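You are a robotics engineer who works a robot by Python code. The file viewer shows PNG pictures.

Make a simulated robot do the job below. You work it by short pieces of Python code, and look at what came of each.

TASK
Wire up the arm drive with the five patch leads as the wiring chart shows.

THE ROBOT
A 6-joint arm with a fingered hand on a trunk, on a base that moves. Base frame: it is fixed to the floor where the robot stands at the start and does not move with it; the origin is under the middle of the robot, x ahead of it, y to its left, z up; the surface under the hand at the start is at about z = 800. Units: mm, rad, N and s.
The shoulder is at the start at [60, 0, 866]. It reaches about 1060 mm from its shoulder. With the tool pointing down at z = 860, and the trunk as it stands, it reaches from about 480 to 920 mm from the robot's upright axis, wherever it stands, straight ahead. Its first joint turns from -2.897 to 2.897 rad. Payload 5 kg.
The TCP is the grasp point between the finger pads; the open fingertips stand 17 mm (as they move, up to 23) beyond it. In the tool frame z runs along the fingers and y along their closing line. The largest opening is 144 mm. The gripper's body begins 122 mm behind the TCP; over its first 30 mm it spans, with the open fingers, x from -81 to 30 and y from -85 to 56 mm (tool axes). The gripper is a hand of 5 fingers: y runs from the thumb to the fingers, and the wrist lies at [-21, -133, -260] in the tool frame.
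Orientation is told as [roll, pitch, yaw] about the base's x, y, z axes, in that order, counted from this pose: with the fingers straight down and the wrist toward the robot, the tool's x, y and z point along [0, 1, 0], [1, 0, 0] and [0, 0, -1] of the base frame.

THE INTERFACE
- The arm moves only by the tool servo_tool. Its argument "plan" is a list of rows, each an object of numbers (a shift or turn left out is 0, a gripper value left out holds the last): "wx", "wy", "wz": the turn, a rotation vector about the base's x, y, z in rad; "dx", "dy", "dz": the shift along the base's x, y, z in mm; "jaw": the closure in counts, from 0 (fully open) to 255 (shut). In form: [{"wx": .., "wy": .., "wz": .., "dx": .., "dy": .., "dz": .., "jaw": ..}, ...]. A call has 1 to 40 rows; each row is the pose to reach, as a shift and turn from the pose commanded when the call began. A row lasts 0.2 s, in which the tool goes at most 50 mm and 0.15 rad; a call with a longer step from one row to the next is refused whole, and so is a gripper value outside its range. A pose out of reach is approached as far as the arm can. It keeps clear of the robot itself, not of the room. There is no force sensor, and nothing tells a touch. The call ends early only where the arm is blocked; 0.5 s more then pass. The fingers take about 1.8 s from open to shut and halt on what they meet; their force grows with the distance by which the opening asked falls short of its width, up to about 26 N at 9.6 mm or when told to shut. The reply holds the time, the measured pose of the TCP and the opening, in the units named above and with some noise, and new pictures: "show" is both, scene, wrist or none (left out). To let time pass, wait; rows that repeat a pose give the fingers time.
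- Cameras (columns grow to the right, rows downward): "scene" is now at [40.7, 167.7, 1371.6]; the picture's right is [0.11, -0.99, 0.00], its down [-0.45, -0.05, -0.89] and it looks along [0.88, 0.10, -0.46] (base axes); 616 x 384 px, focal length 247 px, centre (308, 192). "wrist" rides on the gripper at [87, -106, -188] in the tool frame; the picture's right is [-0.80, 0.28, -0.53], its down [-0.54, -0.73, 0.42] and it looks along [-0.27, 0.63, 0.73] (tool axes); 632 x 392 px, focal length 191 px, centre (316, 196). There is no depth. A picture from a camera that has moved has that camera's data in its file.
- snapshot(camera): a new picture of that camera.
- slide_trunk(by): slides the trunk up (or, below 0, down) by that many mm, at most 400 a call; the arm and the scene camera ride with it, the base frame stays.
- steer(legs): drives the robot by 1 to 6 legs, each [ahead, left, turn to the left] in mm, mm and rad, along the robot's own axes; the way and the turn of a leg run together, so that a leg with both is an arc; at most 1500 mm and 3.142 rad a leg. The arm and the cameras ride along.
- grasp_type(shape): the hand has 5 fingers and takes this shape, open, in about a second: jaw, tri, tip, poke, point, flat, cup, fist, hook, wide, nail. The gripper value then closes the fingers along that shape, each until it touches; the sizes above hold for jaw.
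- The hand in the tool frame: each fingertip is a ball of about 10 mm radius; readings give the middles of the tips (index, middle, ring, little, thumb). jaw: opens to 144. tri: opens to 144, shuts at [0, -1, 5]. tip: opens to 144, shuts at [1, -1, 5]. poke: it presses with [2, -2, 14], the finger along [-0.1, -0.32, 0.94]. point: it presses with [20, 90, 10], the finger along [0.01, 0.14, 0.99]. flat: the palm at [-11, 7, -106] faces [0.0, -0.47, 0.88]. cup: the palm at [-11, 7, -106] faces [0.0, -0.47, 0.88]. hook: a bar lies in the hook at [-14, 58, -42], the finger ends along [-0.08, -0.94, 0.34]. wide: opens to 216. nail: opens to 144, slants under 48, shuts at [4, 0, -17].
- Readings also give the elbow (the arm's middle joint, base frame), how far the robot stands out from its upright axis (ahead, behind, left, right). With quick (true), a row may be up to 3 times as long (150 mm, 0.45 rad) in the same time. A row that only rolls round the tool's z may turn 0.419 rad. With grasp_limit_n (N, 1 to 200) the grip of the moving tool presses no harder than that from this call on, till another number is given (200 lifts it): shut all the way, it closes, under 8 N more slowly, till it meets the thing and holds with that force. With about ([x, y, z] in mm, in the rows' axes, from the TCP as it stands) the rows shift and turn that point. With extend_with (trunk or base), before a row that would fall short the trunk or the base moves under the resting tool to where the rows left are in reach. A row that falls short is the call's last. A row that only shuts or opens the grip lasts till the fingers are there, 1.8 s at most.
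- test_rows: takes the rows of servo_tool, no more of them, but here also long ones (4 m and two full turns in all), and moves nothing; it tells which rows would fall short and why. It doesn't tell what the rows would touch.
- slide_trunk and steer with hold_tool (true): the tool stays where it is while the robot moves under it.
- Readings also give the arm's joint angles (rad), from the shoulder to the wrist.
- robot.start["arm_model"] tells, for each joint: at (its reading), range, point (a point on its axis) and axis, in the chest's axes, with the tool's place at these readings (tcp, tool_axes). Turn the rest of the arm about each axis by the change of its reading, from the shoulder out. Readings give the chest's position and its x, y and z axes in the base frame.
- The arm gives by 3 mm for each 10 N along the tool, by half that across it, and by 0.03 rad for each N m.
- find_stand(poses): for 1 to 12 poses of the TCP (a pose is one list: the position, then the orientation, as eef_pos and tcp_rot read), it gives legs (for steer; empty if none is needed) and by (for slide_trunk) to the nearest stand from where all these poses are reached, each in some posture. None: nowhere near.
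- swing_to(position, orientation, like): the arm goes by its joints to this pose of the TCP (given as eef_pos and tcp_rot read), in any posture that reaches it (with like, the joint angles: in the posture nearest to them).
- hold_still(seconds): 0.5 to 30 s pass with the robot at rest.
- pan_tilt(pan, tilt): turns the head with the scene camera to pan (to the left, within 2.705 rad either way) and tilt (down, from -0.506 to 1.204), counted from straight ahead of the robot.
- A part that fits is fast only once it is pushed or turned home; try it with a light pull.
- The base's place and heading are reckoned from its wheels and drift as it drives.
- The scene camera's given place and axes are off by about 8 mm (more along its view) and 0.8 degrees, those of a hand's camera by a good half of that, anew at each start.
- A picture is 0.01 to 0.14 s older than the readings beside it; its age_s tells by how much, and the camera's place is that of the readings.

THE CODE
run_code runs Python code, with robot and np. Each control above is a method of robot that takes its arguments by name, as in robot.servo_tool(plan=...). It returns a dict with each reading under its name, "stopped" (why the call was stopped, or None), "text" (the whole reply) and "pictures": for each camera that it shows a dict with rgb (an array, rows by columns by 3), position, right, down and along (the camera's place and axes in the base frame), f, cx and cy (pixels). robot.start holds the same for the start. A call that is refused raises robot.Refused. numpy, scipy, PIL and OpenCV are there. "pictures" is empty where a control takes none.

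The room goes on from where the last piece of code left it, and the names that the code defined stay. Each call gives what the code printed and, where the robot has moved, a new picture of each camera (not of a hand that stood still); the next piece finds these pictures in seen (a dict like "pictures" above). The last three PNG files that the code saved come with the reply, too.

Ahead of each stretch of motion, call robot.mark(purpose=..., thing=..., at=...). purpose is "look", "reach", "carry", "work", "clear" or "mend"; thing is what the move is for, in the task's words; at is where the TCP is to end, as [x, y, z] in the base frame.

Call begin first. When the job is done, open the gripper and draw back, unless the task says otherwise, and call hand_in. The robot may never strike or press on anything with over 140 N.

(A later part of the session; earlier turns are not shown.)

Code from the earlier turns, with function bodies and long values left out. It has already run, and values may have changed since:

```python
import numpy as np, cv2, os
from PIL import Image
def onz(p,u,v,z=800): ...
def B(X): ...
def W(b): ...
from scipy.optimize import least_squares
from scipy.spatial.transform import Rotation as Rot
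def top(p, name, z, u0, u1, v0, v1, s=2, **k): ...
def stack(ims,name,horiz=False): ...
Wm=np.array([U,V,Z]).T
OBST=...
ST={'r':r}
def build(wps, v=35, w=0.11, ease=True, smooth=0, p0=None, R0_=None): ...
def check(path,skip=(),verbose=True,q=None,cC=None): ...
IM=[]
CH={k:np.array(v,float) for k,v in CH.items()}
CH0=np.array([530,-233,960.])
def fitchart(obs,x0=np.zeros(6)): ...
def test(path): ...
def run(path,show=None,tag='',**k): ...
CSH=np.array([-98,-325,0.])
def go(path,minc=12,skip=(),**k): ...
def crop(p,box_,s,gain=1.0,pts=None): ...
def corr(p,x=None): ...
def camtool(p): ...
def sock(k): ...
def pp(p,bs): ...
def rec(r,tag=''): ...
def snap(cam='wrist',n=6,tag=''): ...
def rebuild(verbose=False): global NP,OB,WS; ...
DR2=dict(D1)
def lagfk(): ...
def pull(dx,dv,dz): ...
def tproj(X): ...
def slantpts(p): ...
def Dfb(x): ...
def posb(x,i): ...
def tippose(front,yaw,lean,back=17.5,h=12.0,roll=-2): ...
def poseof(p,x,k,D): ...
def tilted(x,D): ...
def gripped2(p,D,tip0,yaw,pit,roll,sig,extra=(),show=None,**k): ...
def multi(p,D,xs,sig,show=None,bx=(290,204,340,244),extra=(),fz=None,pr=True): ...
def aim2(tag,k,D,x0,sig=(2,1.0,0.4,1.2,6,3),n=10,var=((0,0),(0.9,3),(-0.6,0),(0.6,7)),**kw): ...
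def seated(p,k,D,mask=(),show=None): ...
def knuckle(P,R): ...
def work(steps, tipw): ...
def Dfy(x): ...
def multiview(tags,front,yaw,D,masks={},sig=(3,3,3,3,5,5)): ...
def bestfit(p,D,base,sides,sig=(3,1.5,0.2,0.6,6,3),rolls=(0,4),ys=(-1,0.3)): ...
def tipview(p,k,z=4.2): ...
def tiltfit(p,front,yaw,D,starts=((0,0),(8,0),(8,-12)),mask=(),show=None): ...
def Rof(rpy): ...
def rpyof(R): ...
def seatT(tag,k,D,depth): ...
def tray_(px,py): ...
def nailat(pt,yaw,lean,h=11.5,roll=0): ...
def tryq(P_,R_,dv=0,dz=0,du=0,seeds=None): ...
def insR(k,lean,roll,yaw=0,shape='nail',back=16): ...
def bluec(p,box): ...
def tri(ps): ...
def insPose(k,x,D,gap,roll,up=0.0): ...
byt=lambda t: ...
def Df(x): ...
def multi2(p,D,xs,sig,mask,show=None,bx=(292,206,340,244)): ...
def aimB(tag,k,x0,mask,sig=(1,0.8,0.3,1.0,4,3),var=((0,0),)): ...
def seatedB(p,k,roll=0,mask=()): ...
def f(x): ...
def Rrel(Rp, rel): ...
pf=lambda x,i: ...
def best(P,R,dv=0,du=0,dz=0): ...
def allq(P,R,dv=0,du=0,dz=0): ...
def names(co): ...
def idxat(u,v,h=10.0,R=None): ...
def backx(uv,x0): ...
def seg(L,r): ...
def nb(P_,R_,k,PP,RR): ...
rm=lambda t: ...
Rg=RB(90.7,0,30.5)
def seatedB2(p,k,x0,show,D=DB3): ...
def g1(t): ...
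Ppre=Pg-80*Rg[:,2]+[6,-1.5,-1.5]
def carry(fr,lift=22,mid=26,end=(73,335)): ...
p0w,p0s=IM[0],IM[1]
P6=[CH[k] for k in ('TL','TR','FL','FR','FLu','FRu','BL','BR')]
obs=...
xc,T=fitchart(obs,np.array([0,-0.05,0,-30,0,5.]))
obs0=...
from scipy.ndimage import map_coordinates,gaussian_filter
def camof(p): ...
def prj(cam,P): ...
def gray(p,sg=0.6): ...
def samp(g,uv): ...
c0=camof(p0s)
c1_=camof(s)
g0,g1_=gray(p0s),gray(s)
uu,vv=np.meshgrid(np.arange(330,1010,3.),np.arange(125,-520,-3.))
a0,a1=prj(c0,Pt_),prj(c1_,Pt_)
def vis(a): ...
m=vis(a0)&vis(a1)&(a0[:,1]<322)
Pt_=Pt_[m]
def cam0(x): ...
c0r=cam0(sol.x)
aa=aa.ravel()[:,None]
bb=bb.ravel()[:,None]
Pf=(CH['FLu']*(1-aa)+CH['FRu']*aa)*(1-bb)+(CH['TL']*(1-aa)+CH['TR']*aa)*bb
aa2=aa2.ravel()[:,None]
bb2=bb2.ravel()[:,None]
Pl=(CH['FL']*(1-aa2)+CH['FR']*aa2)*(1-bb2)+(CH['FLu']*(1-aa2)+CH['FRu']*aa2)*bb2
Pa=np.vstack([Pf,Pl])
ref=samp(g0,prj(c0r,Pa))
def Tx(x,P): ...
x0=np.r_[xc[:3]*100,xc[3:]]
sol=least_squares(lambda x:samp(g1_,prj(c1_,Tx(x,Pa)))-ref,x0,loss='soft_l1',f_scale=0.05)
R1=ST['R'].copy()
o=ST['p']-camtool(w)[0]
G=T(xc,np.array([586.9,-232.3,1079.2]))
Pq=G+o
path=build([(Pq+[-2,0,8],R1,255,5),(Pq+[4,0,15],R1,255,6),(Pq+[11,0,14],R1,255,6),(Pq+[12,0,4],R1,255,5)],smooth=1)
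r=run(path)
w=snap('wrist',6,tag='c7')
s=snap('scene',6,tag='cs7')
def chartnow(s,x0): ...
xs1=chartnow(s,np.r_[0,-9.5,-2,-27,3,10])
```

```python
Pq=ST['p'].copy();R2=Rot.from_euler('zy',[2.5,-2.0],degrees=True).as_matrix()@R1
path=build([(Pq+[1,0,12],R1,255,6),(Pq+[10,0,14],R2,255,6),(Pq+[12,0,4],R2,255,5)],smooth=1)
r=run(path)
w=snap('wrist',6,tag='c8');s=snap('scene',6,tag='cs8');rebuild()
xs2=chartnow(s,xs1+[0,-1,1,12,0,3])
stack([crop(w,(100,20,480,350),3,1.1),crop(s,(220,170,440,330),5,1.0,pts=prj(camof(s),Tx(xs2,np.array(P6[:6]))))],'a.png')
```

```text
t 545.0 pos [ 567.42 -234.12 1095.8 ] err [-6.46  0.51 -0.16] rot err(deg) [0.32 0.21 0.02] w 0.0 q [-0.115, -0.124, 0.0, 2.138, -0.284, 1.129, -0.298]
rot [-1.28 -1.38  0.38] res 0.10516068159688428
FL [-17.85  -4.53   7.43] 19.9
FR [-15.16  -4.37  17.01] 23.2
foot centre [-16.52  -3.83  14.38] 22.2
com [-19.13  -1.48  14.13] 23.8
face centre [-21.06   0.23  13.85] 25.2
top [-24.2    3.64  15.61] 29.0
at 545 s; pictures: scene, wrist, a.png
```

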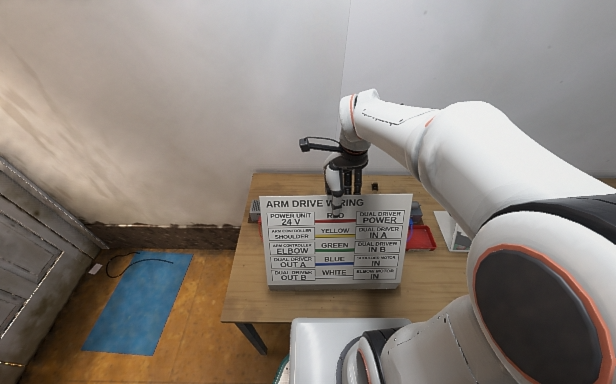

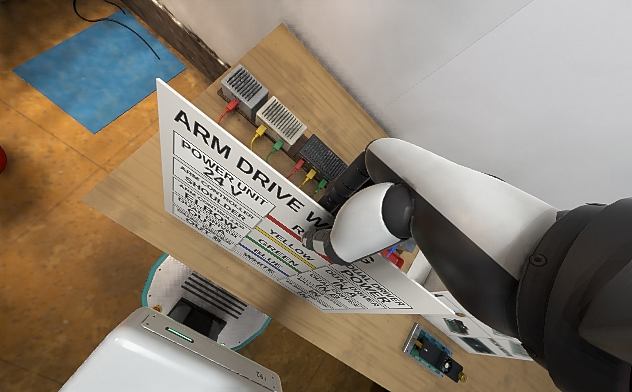

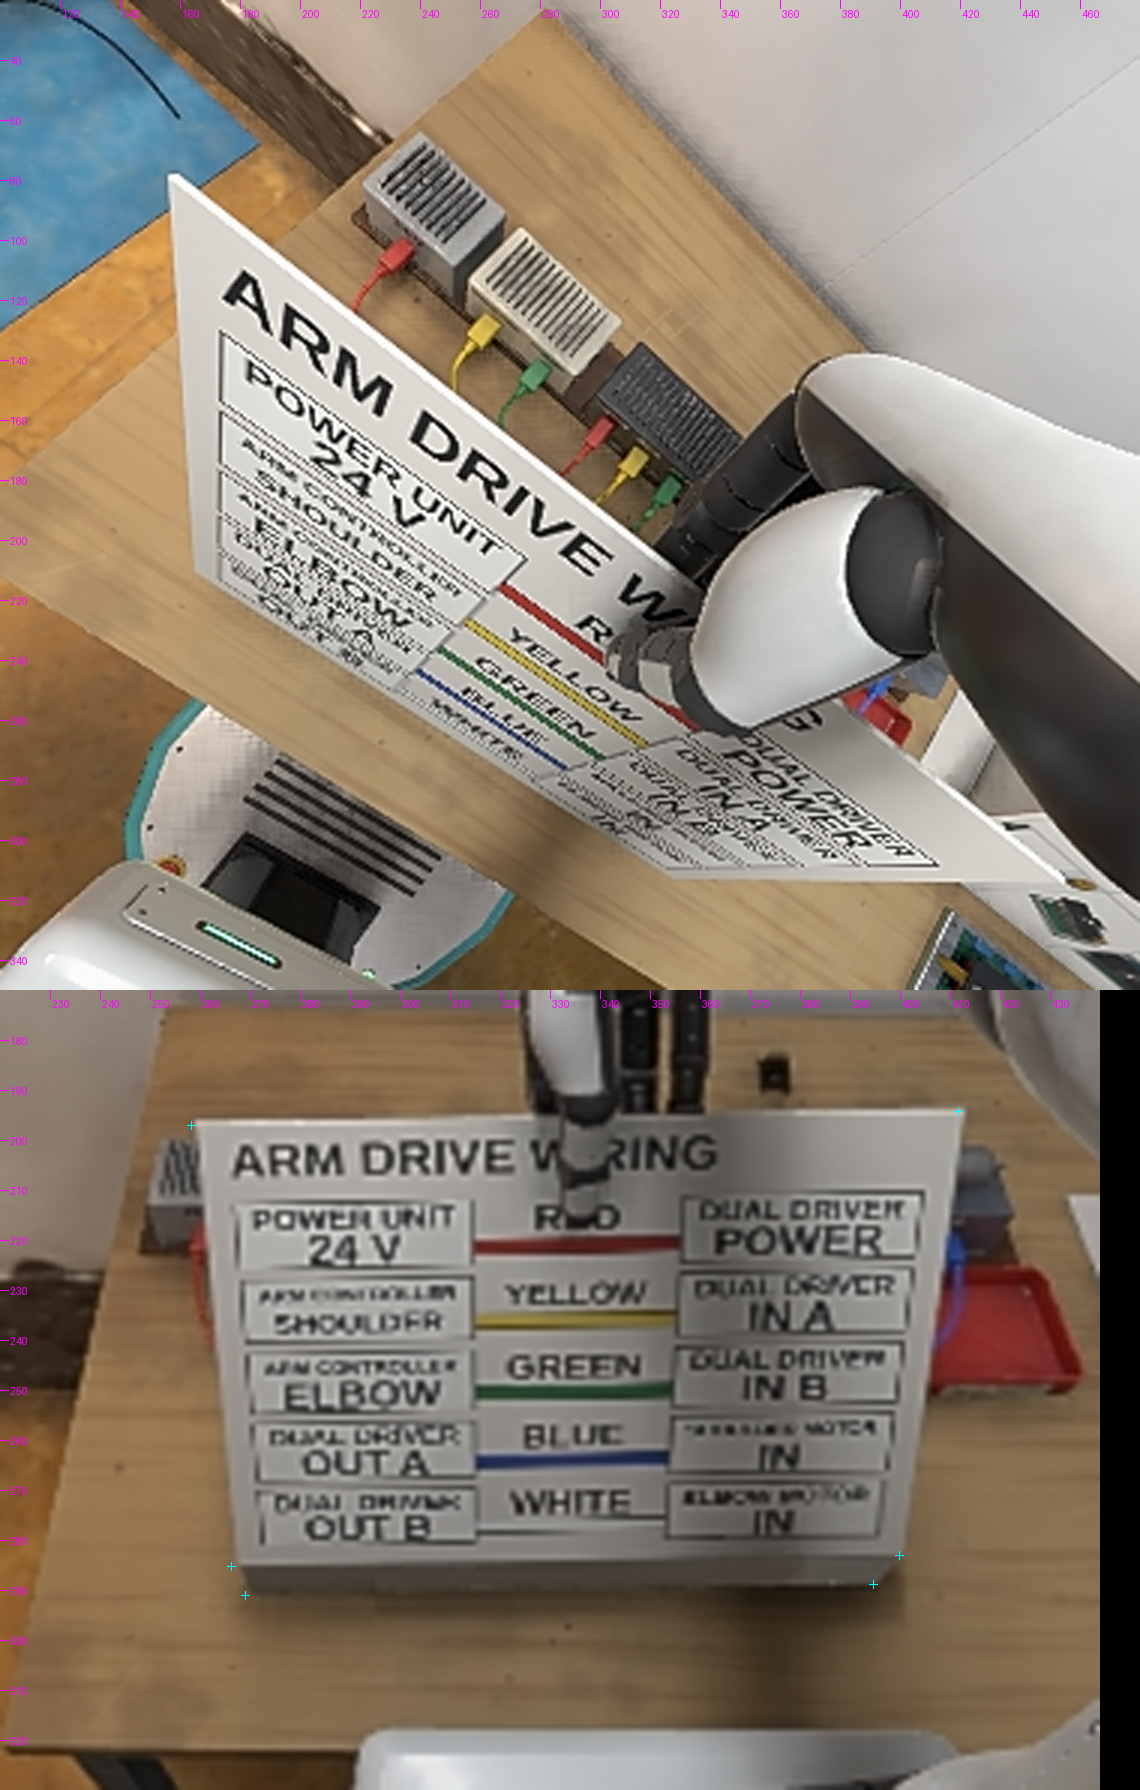

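```python
Pq=ST['p'].copy();R3=Rot.from_euler('y',1.0,degrees=True).as_matrix()@ST['R']
path=build([(Pq+[-7,-1,-5],R3,255,4),(Pq+[-12,-4,-10],R3,255,4)],ease=False)
r=run(path)
s=snap('scene',6,tag='cs9');xs3=chartnow(s,xs2+[1.5,-4,0,-8,-1,-8])
```

```text
t 546.3 pos [ 555.48 -238.74 1090.5 ] err [-6.4  -0.12  4.54] rot err(deg) [ 0.4  -0.09 -0.07] w 0.0 q [-0.103, -0.14, 0.0, 2.173, -0.274, 1.121, -0.309]
rot [-0.16 -3.53  0.36] res 0.10226817934357707
FL [-19.37  -4.09   0.1 ] 19.8
FR [-16.81  -4.04   1.81] 17.4
foot centre [-18.21  -3.49   6.59] 19.7
com [-24.85  -3.25   5.89] 25.7
face centre [-29.77  -3.1    5.12] 30.4
top [-37.87  -2.28   9.56] 39.1
at 546 s; pictures: scene, wrist
```

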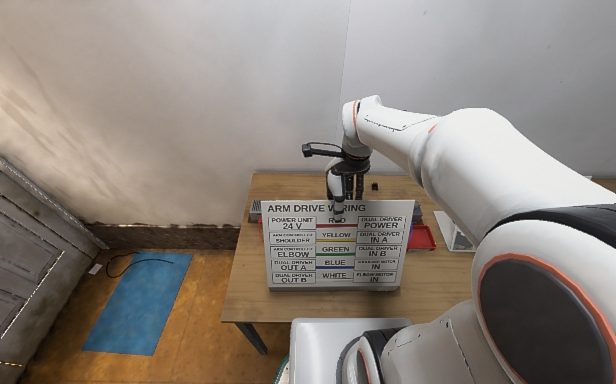

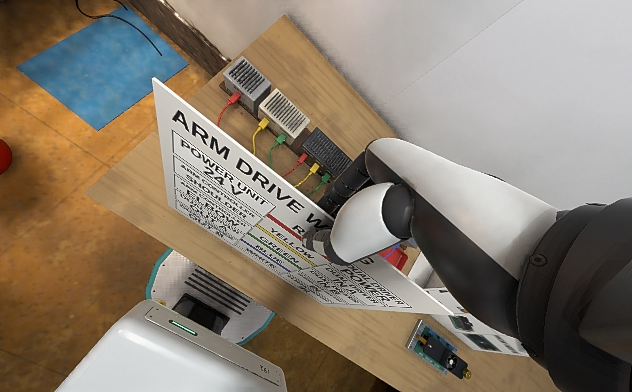

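```python
P1=ST['p'].copy()+[0,0,4];R1=ST['R'].copy()
Pend=Ppre+[12,0,25]
robot.mark(purpose='clear',thing='wiring chart',at=[float(a) for a in W(Pend)])
pth=build([(P1-25*R1[:,2],R1,150,14),(P1-95*R1[:,2],R1,125,28),(np.array([590,-380,1190.]),Rg,60,38),(Pend,Rg,0,38)],p0=P1,R0_=R1,smooth=1)
n=len(pth);jj=np.interp(np.arange(n),[0,5,n-1],[158,128,0]);pth=[(a,b,float(j)) for (a,b,_),j in zip(pth,jj)]
path=[(P1,R1,255),(P1,R1,160)]+pth
for k in ('chart','foot','gusset'):
    cc,hh,RR=OBST[k];OBST[k]=(cc-CSH+[-30,-3,5],hh,RR)
check(path[7:]);print(test(path)[:60]);print([(np.round(a).tolist(),round(j)) for a,b,j in path])
r=run(path)
w=snap('wrist',12,tag='e1');s=snap('scene',8,tag='es1');rebuild();print(r['width'])
xs4=chartnow(s,xs3)
stack([crop(w,(60,0,400,260),4,1.1)],'a.png')
```

```text
rows 12 maxdq 0.21 qend [ 0.64  0.04  0.    1.78 -0.35  1.46 -1.09] bad [] {'chart': (46, 'hand', 0)}
every row is in reach
fingertips at the last pose, as now be
[([562.0, -239.0, 1090.0], 255), ([562.0, -239.0, 1090.0], 160), ([563.0, -239.0, 1093.0], 158), ([566.0, -238.0, 1098.0], 152), ([569.0, -238.0, 1104.0], 146), ([574.0, -238.0, 1112.0], 140), ([582.0, -237.0, 1128.0], 134), ([594.0, -236.0, 1149.0], 128), ([602.0, -244.0, 1168.0], 116), ([603.0, -269.0, 1177.0], 105), ([599.0, -304.0, 1181.0], 93), ([595.0, -339.0, 1185.0], 81), ([590.0, -374.0, 1188.0], 70), ([583.0, -409.0, 1187.0], 58), ([575.0, -443.0, 1183.0], 47), ([567.0, -478.0, 1180.0], 35), ([558.0, -512.0, 1176.0], 23), ([552.0, -541.0, 1173.0], 12), ([548.0, -558.0, 1172.0], 0)]
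t 551.9 pos [ 540.29 -559.31 1173.5 ] err [-7.21 -1.01  1.87] rot err(deg) [ 0.15  0.04 -0.17] w 137.7 q [0.649, 0.026, 0.0, 1.789, -0.351, 1.47, -1.1]
137.7
rot [ 0.14 -4.54  0.18] res 0.10574226376432062
FL [-22.64  -4.67   0.19] 23.1
FR [-21.27  -4.64  -0.23] 21.8
foot centre [-22.17  -4.36   7.23] 23.7
com [-30.69  -4.67   6.26] 31.7
face centre [-36.98  -4.9    5.21] 37.7
top [-47.43  -5.    10.82] 48.9
at 553 s; pictures: scene, wrist, a.png
```

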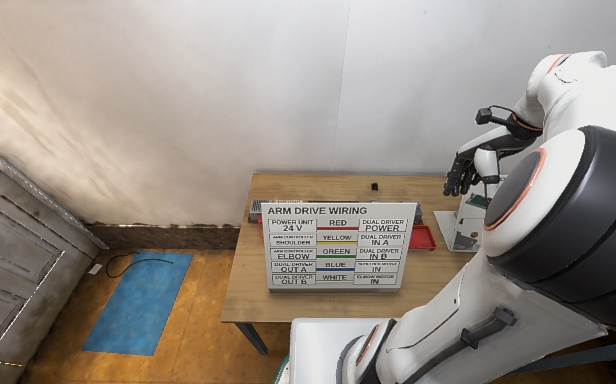

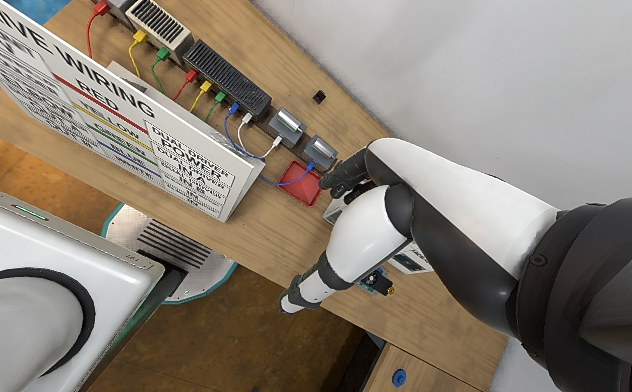

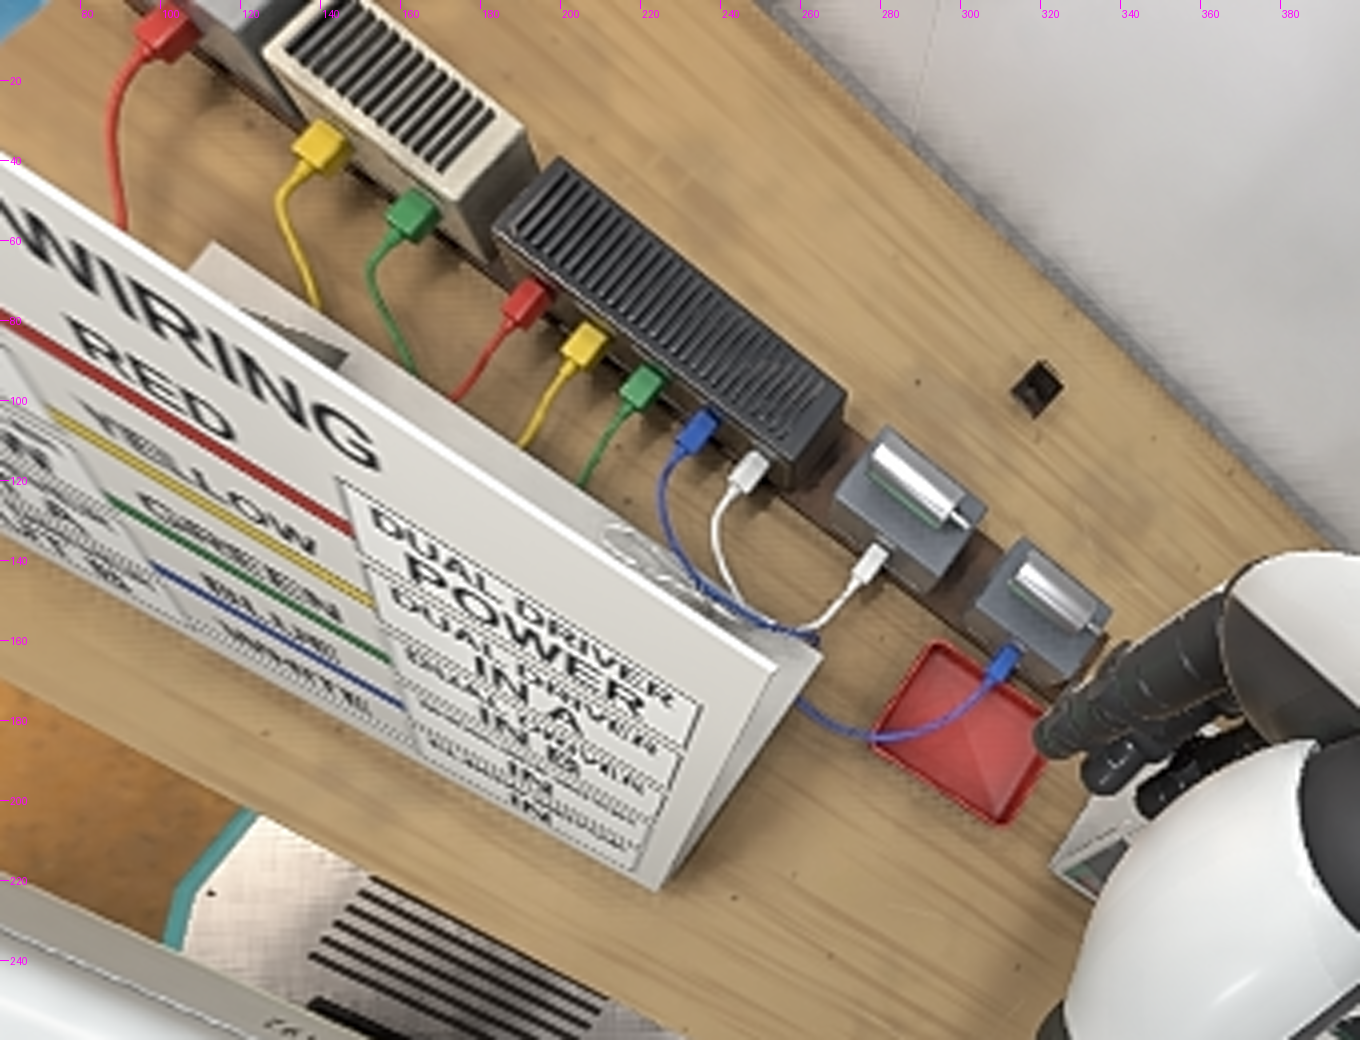

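```python
def allplugs(p):
    out={}
    import io,contextlib
    for k,roll in (('pw',0),('cS',None),('cE',None),('POWER',0),('INA',None),('INB',None),('OUTA',20),('OUTB',22),('mE',0),('mS',0)):
        with contextlib.redirect_stdout(io.StringIO()):
            try: x_=seated(p,k,DR2) if roll is None else seatedB(p,k,roll)
            except Exception as e: x_=[np.nan]*6
        out[k]=round(float(x_[0]),1)
    print(p['tag'],out)
allplugs(g1('c1'));allplugs(w)
r=rec(robot.hold_still(seconds=4),'');ST['r']=r
w2=snap('wrist',12,tag='e2');s2=snap('scene',8,tag='es2');rebuild()
allplugs(w2);xs5=chartnow(s2,xs4)
stack([top(g1('c1'),None,848,670,740,60,-600,2.6),top(w2,None,848,670,740,60,-600,2.6),top(g1('f1'),None,848,670,740,60,-600,2.6)],'a.png')
d=np.abs(np.asarray(w2['rgb'],float)-np.asarray(w['rgb'],float)).mean(2);print(d.mean(),np.percentile(d,99.9))
```

```text
c1 {'pw': -0.5, 'cS': -1.0, 'cE': -0.5, 'POWER': -0.7, 'INA': -1.3, 'INB': -0.4, 'OUTA': -1.2, 'OUTB': -0.6, 'mE': -0.9, 'mS': -1.5}
e1 {'pw': -1.0, 'cS': -1.1, 'cE': -0.0, 'POWER': -1.1, 'INA': -1.1, 'INB': -0.7, 'OUTA': -1.4, 'OUTB': -0.9, 'mE': -1.2, 'mS': -1.8}
e2 {'pw': -1.0, 'cS': -0.9, 'cE': -0.0, 'POWER': -1.1, 'INA': -1.4, 'INB': -0.8, 'OUTA': -1.3, 'OUTB': -0.8, 'mE': -1.0, 'mS': -1.8}
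rot [ 0.14 -4.54  0.19] res 0.1059305937527095
FL [-22.63  -4.68   0.21] 23.1
FR [-21.22  -4.66  -0.22] 21.7
foot centre [-22.14  -4.37   7.24] 23.7
com [-30.66  -4.68   6.27] 31.6
face centre [-36.96  -4.92   5.23] 37.7
top [-47.41  -5.01  10.84] 48.9
4.450227183556159 99.28491962178664
at 560 s; pictures: scene, wrist, a.png
```

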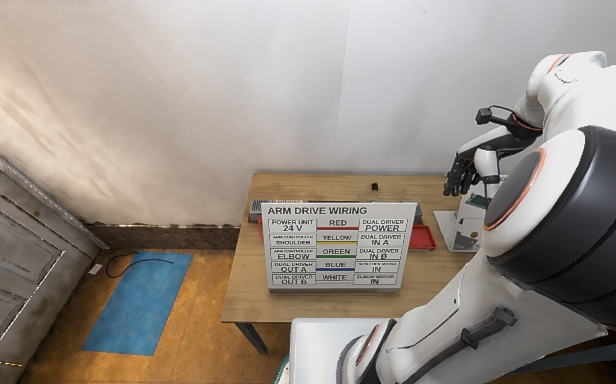

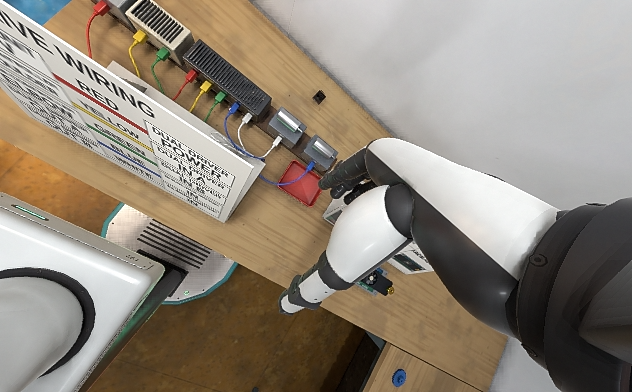

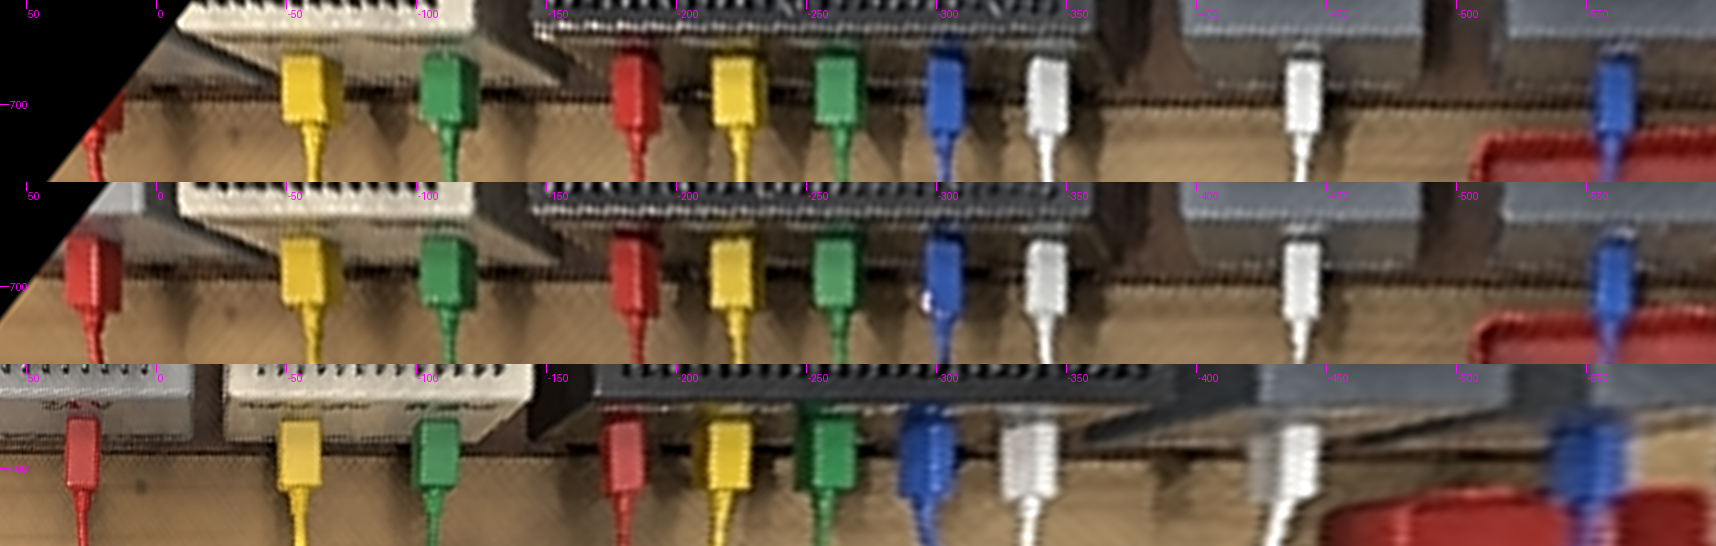

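```python
import io,contextlib
seenl=[]
for i,p in enumerate(IM):
    if p.get('cam')!='wrist' or 'fix' not in p or 'Pb' not in p['fix']: continue
    q=p['fix'];d=np.linalg.norm(q['Pb']-sock('mS'));uv=pp(p,[sock('mS')-[14,0,0]])[0]
    if 20<uv[0]<600 and 20<uv[1]<370 and p['r']['time_s']>250:
        px=np.asarray(p['rgb'])[int(uv[1]),int(uv[0])]
        if px[2]>px[0]*1.4 and d<620: seenl.append((i,p['tag'],round(d),p['r']['time_s']))
print(seenl)
for i,t,d,ts in seenl:
    if d<560:
        with contextlib.redirect_stdout(io.StringIO()):
            try: x_=seatedB(IM[i],'mS',0);y_=seatedB(IM[i],'mE',0)
            except Exception as e: continue
        print(t,ts,d,'mS %.1f mE %.1f'%(x_[0],y_[0]))
```

```text
[(197, 'c5', 230, 415.0), (198, 'c6', 229, 416.3), (199, 'c7', 230, 417.2), (200, 'c8', 231, 418.4), (201, 'c9', 230, 419.1), (202, 'c10', 230, 420.1), (230, 'r16', 541, 481.7), (231, 'r17', 540, 483.0), (233, 'r18', 564, 484.5), (234, 'r19', 564, 486.2), (235, 'r20', 564, 487.5), (236, 'r21', 564, 488.9), (237, 'r22', 564, 489.9), (238, 'r23', 565, 490.9), (240, 'r24', 600, 493.6), (254, 'c1', 577, 519.9), (256, 'c2', 529, 524.1), (257, 'c3', 588, 526.0), (270, 'e1', 596, 551.9), (272, 'e2', 596, 558.8)]
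c5 415.0 230 mS -1.5 mE -0.7
c6 416.3 229 mS -2.8 mE -0.8
c7 417.2 230 mS -3.9 mE -0.9
c8 418.4 231 mS -0.2 mE -0.5
c9 419.1 230 mS 0.3 mE -0.4
c10 420.1 230 mS 0.3 mE -0.2
r16 481.7 541 mS -1.2 mE -1.2
r17 483.0 540 mS -0.5 mE -1.0
c2 524.1 529 mS -1.7 mE -0.6
at 560 s; pictures: none, as the robot has not moved
```

```python
ims=[]
for p in (IM[231],g1('f1'),IM[254],IM[256],IM[257],w2):
    ims.append(top(p,None,848,675,735,-420,-590,5))
stack([Image.fromarray(np.hstack([np.array(ims[i]),np.array(ims[i+1])])) for i in (0,2,4)],'a.png')
sh=[]
for p in (IM[256],w2): seatedB2(p,'mS',[-0.5,0.3,1,0,0,0],sh);seatedB2(p,'mE',[-0.5,0.3,1,0,0,0],sh)
stack(sh,'b.png')
```

```text
c2 mS front-sock [-1.58  0.46  0.87] down,yaw,roll [-0.21 -0.8   1.26] rob 1.57
c2 mE front-sock [-0.84  0.21  1.03] down,yaw,roll [-0.71 -0.49  2.48] rob 1.48
e2 mS front-sock [-1.86  0.38  0.94] down,yaw,roll [-0.04 -0.49 -2.84] rob 1.66
e2 mE front-sock [-0.93  0.77  1.09] down,yaw,roll [-0.15 -1.68 -0.96] rob 1.37
at 560 s; pictures: a.png, b.png
```

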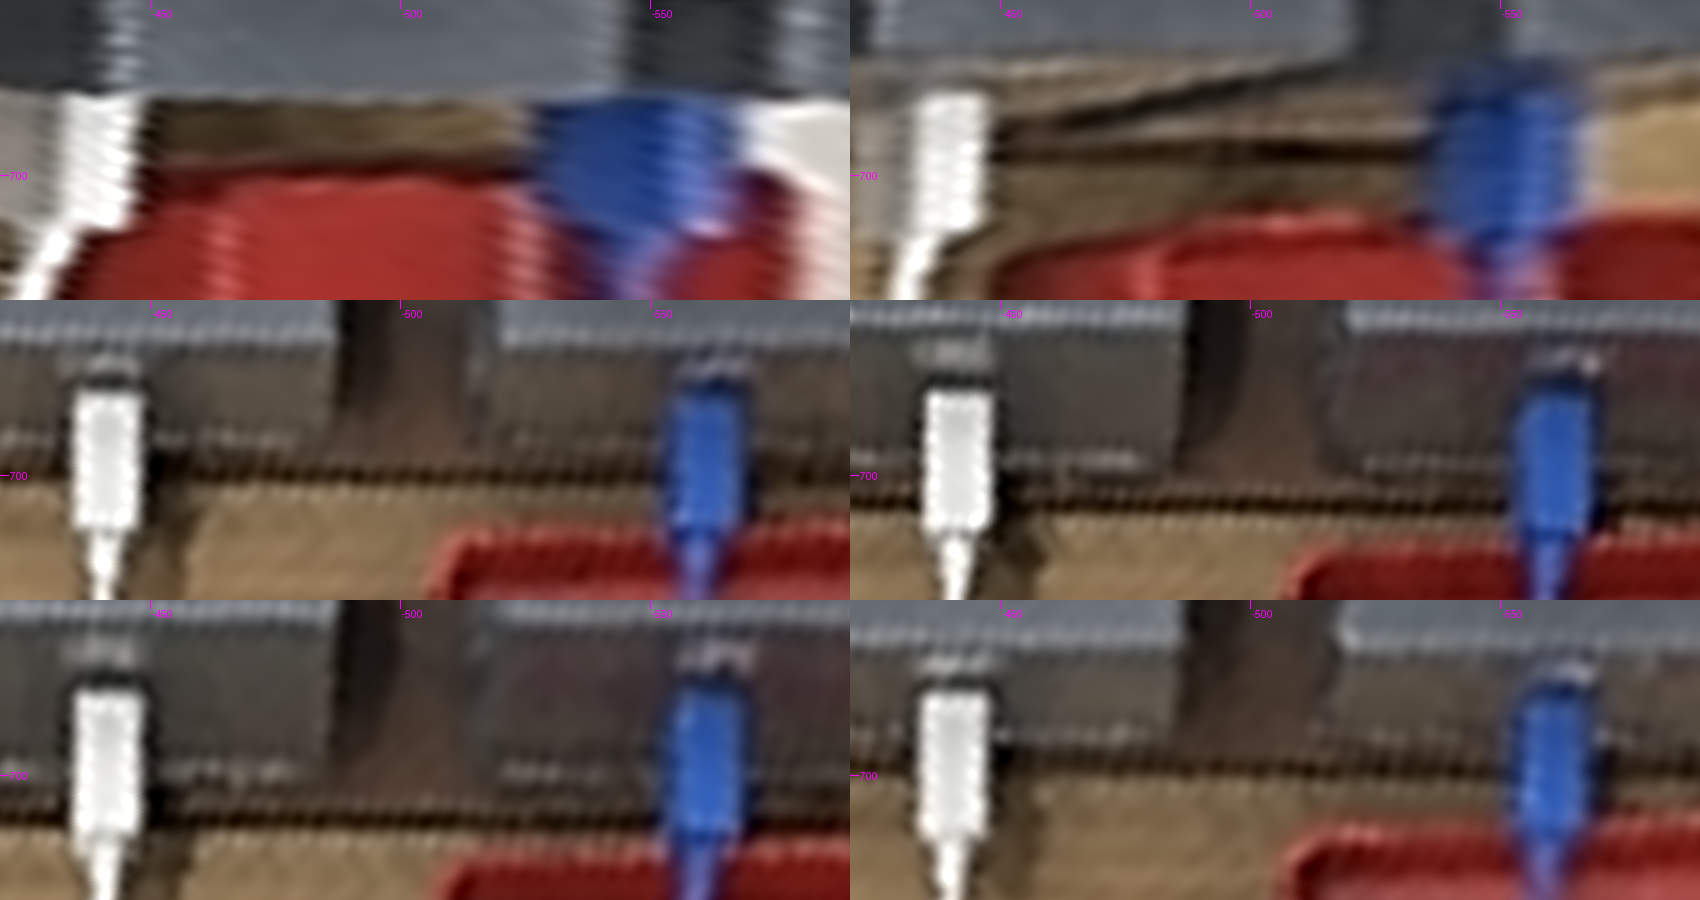

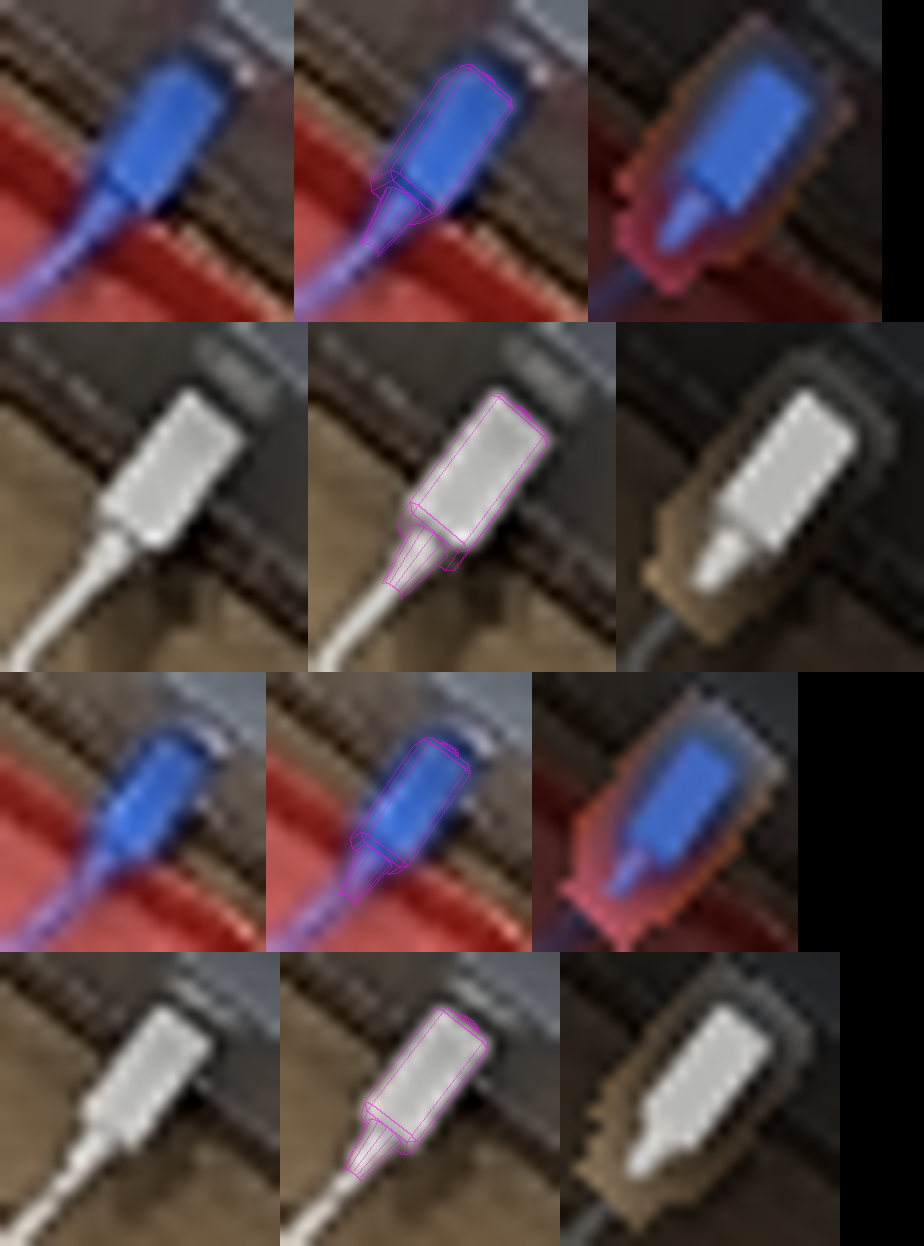

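```python
st=dict(robot.start['pictures']['scene']) if 'pictures' in robot.start and 'scene' in robot.start['pictures'] else None
print(None if st is None else st['position'])
st['done']=1;st['rgb']=np.asarray(st['rgb'],np.float32)
late=[p for p in IM if p.get('tag')=='c6'][-1]
sc=[p for p in IM if p.get('cam')=='scene' and p['r']['time_s']>470];print([(p.get('tag'),p['r']['time_s']) for p in sc])
kp=[np.array(a,float) for a in ([597,-692,803],[597,-1112,803],[749,-692,1065],[749,-1112,1065],[788,-692,803],[465,-815,800],[565,-815,800],[920,-465,820],[575,-505,828],[685,-648,828],[343,112,800])]+[CH[k] for k in('FL','FR','TL','TR')]
stack([crop(st,(300,60,616,290),4,1.1,pts=pp(st,kp)),crop(late,(300,180,560,392),4,1.1,pts=pp(late,kp))],'a.png')
stack([crop(s2,(330,160,616,340),4,1.1,pts=pp(s2,kp)),crop(g1('c1'),(280,60,470,330),3,1.1,pts=pp(g1('c1'),kp)),crop(g1('f1'),(260,0,470,160),4,1.1,pts=pp(g1('f1'),kp))],'b.png')
```

```text
[  40.7  167.7 1371.6]
[('r14s', 470.1), ('r15s', 477.5), ('r17s', 483.0), ('r23s', 490.9), ('fs1', 514.5), ('cs1', 519.9), ('cs3', 526.0), ('cs4', 530.8), ('cs5', 533.1), ('cs6', 537.2), ('cs7', 542.9), ('cs8', 545.0), ('cs9', 546.3), ('es1', 551.9), ('es2', 558.8)]
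at 560 s; pictures: a.png
```

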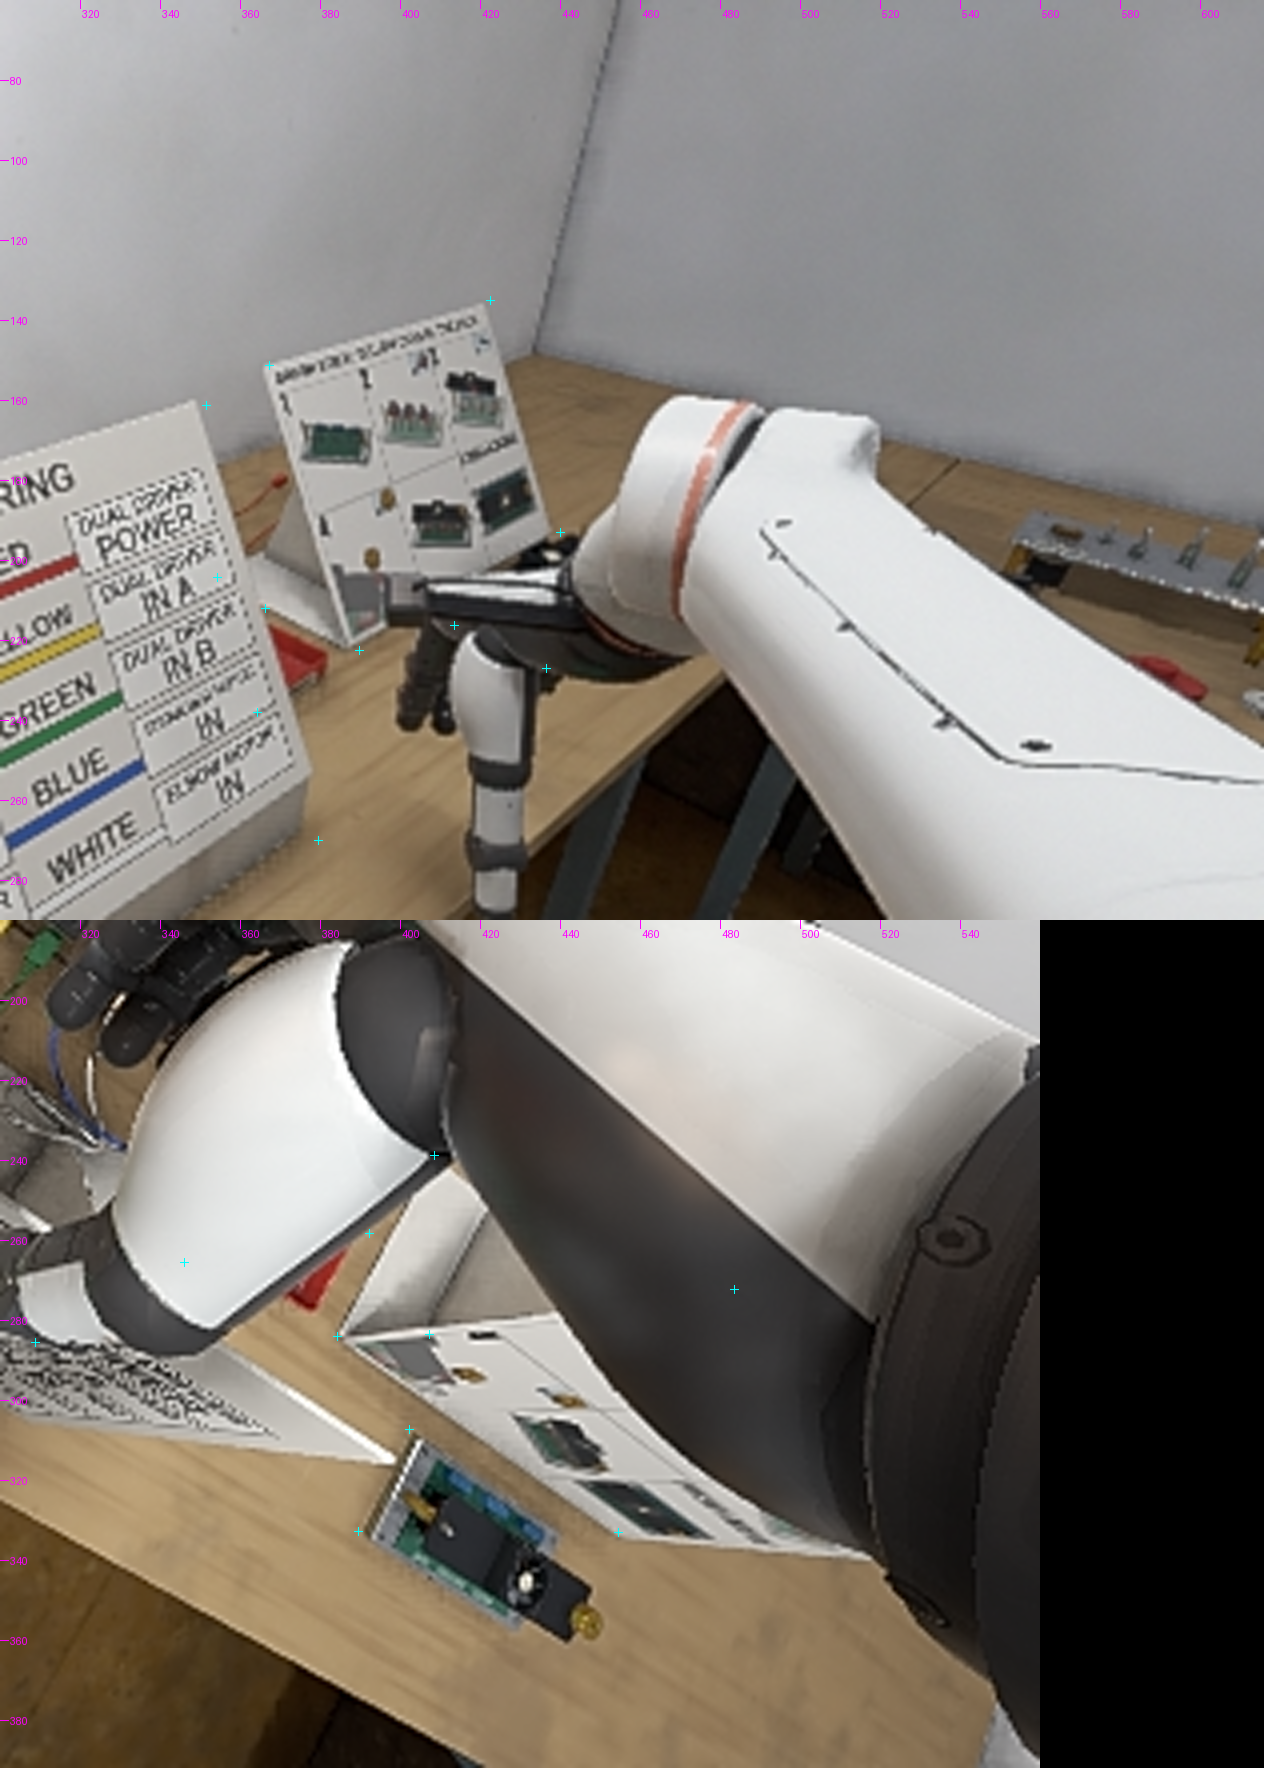

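Request:
hand_in()

```text
Handed in.
```

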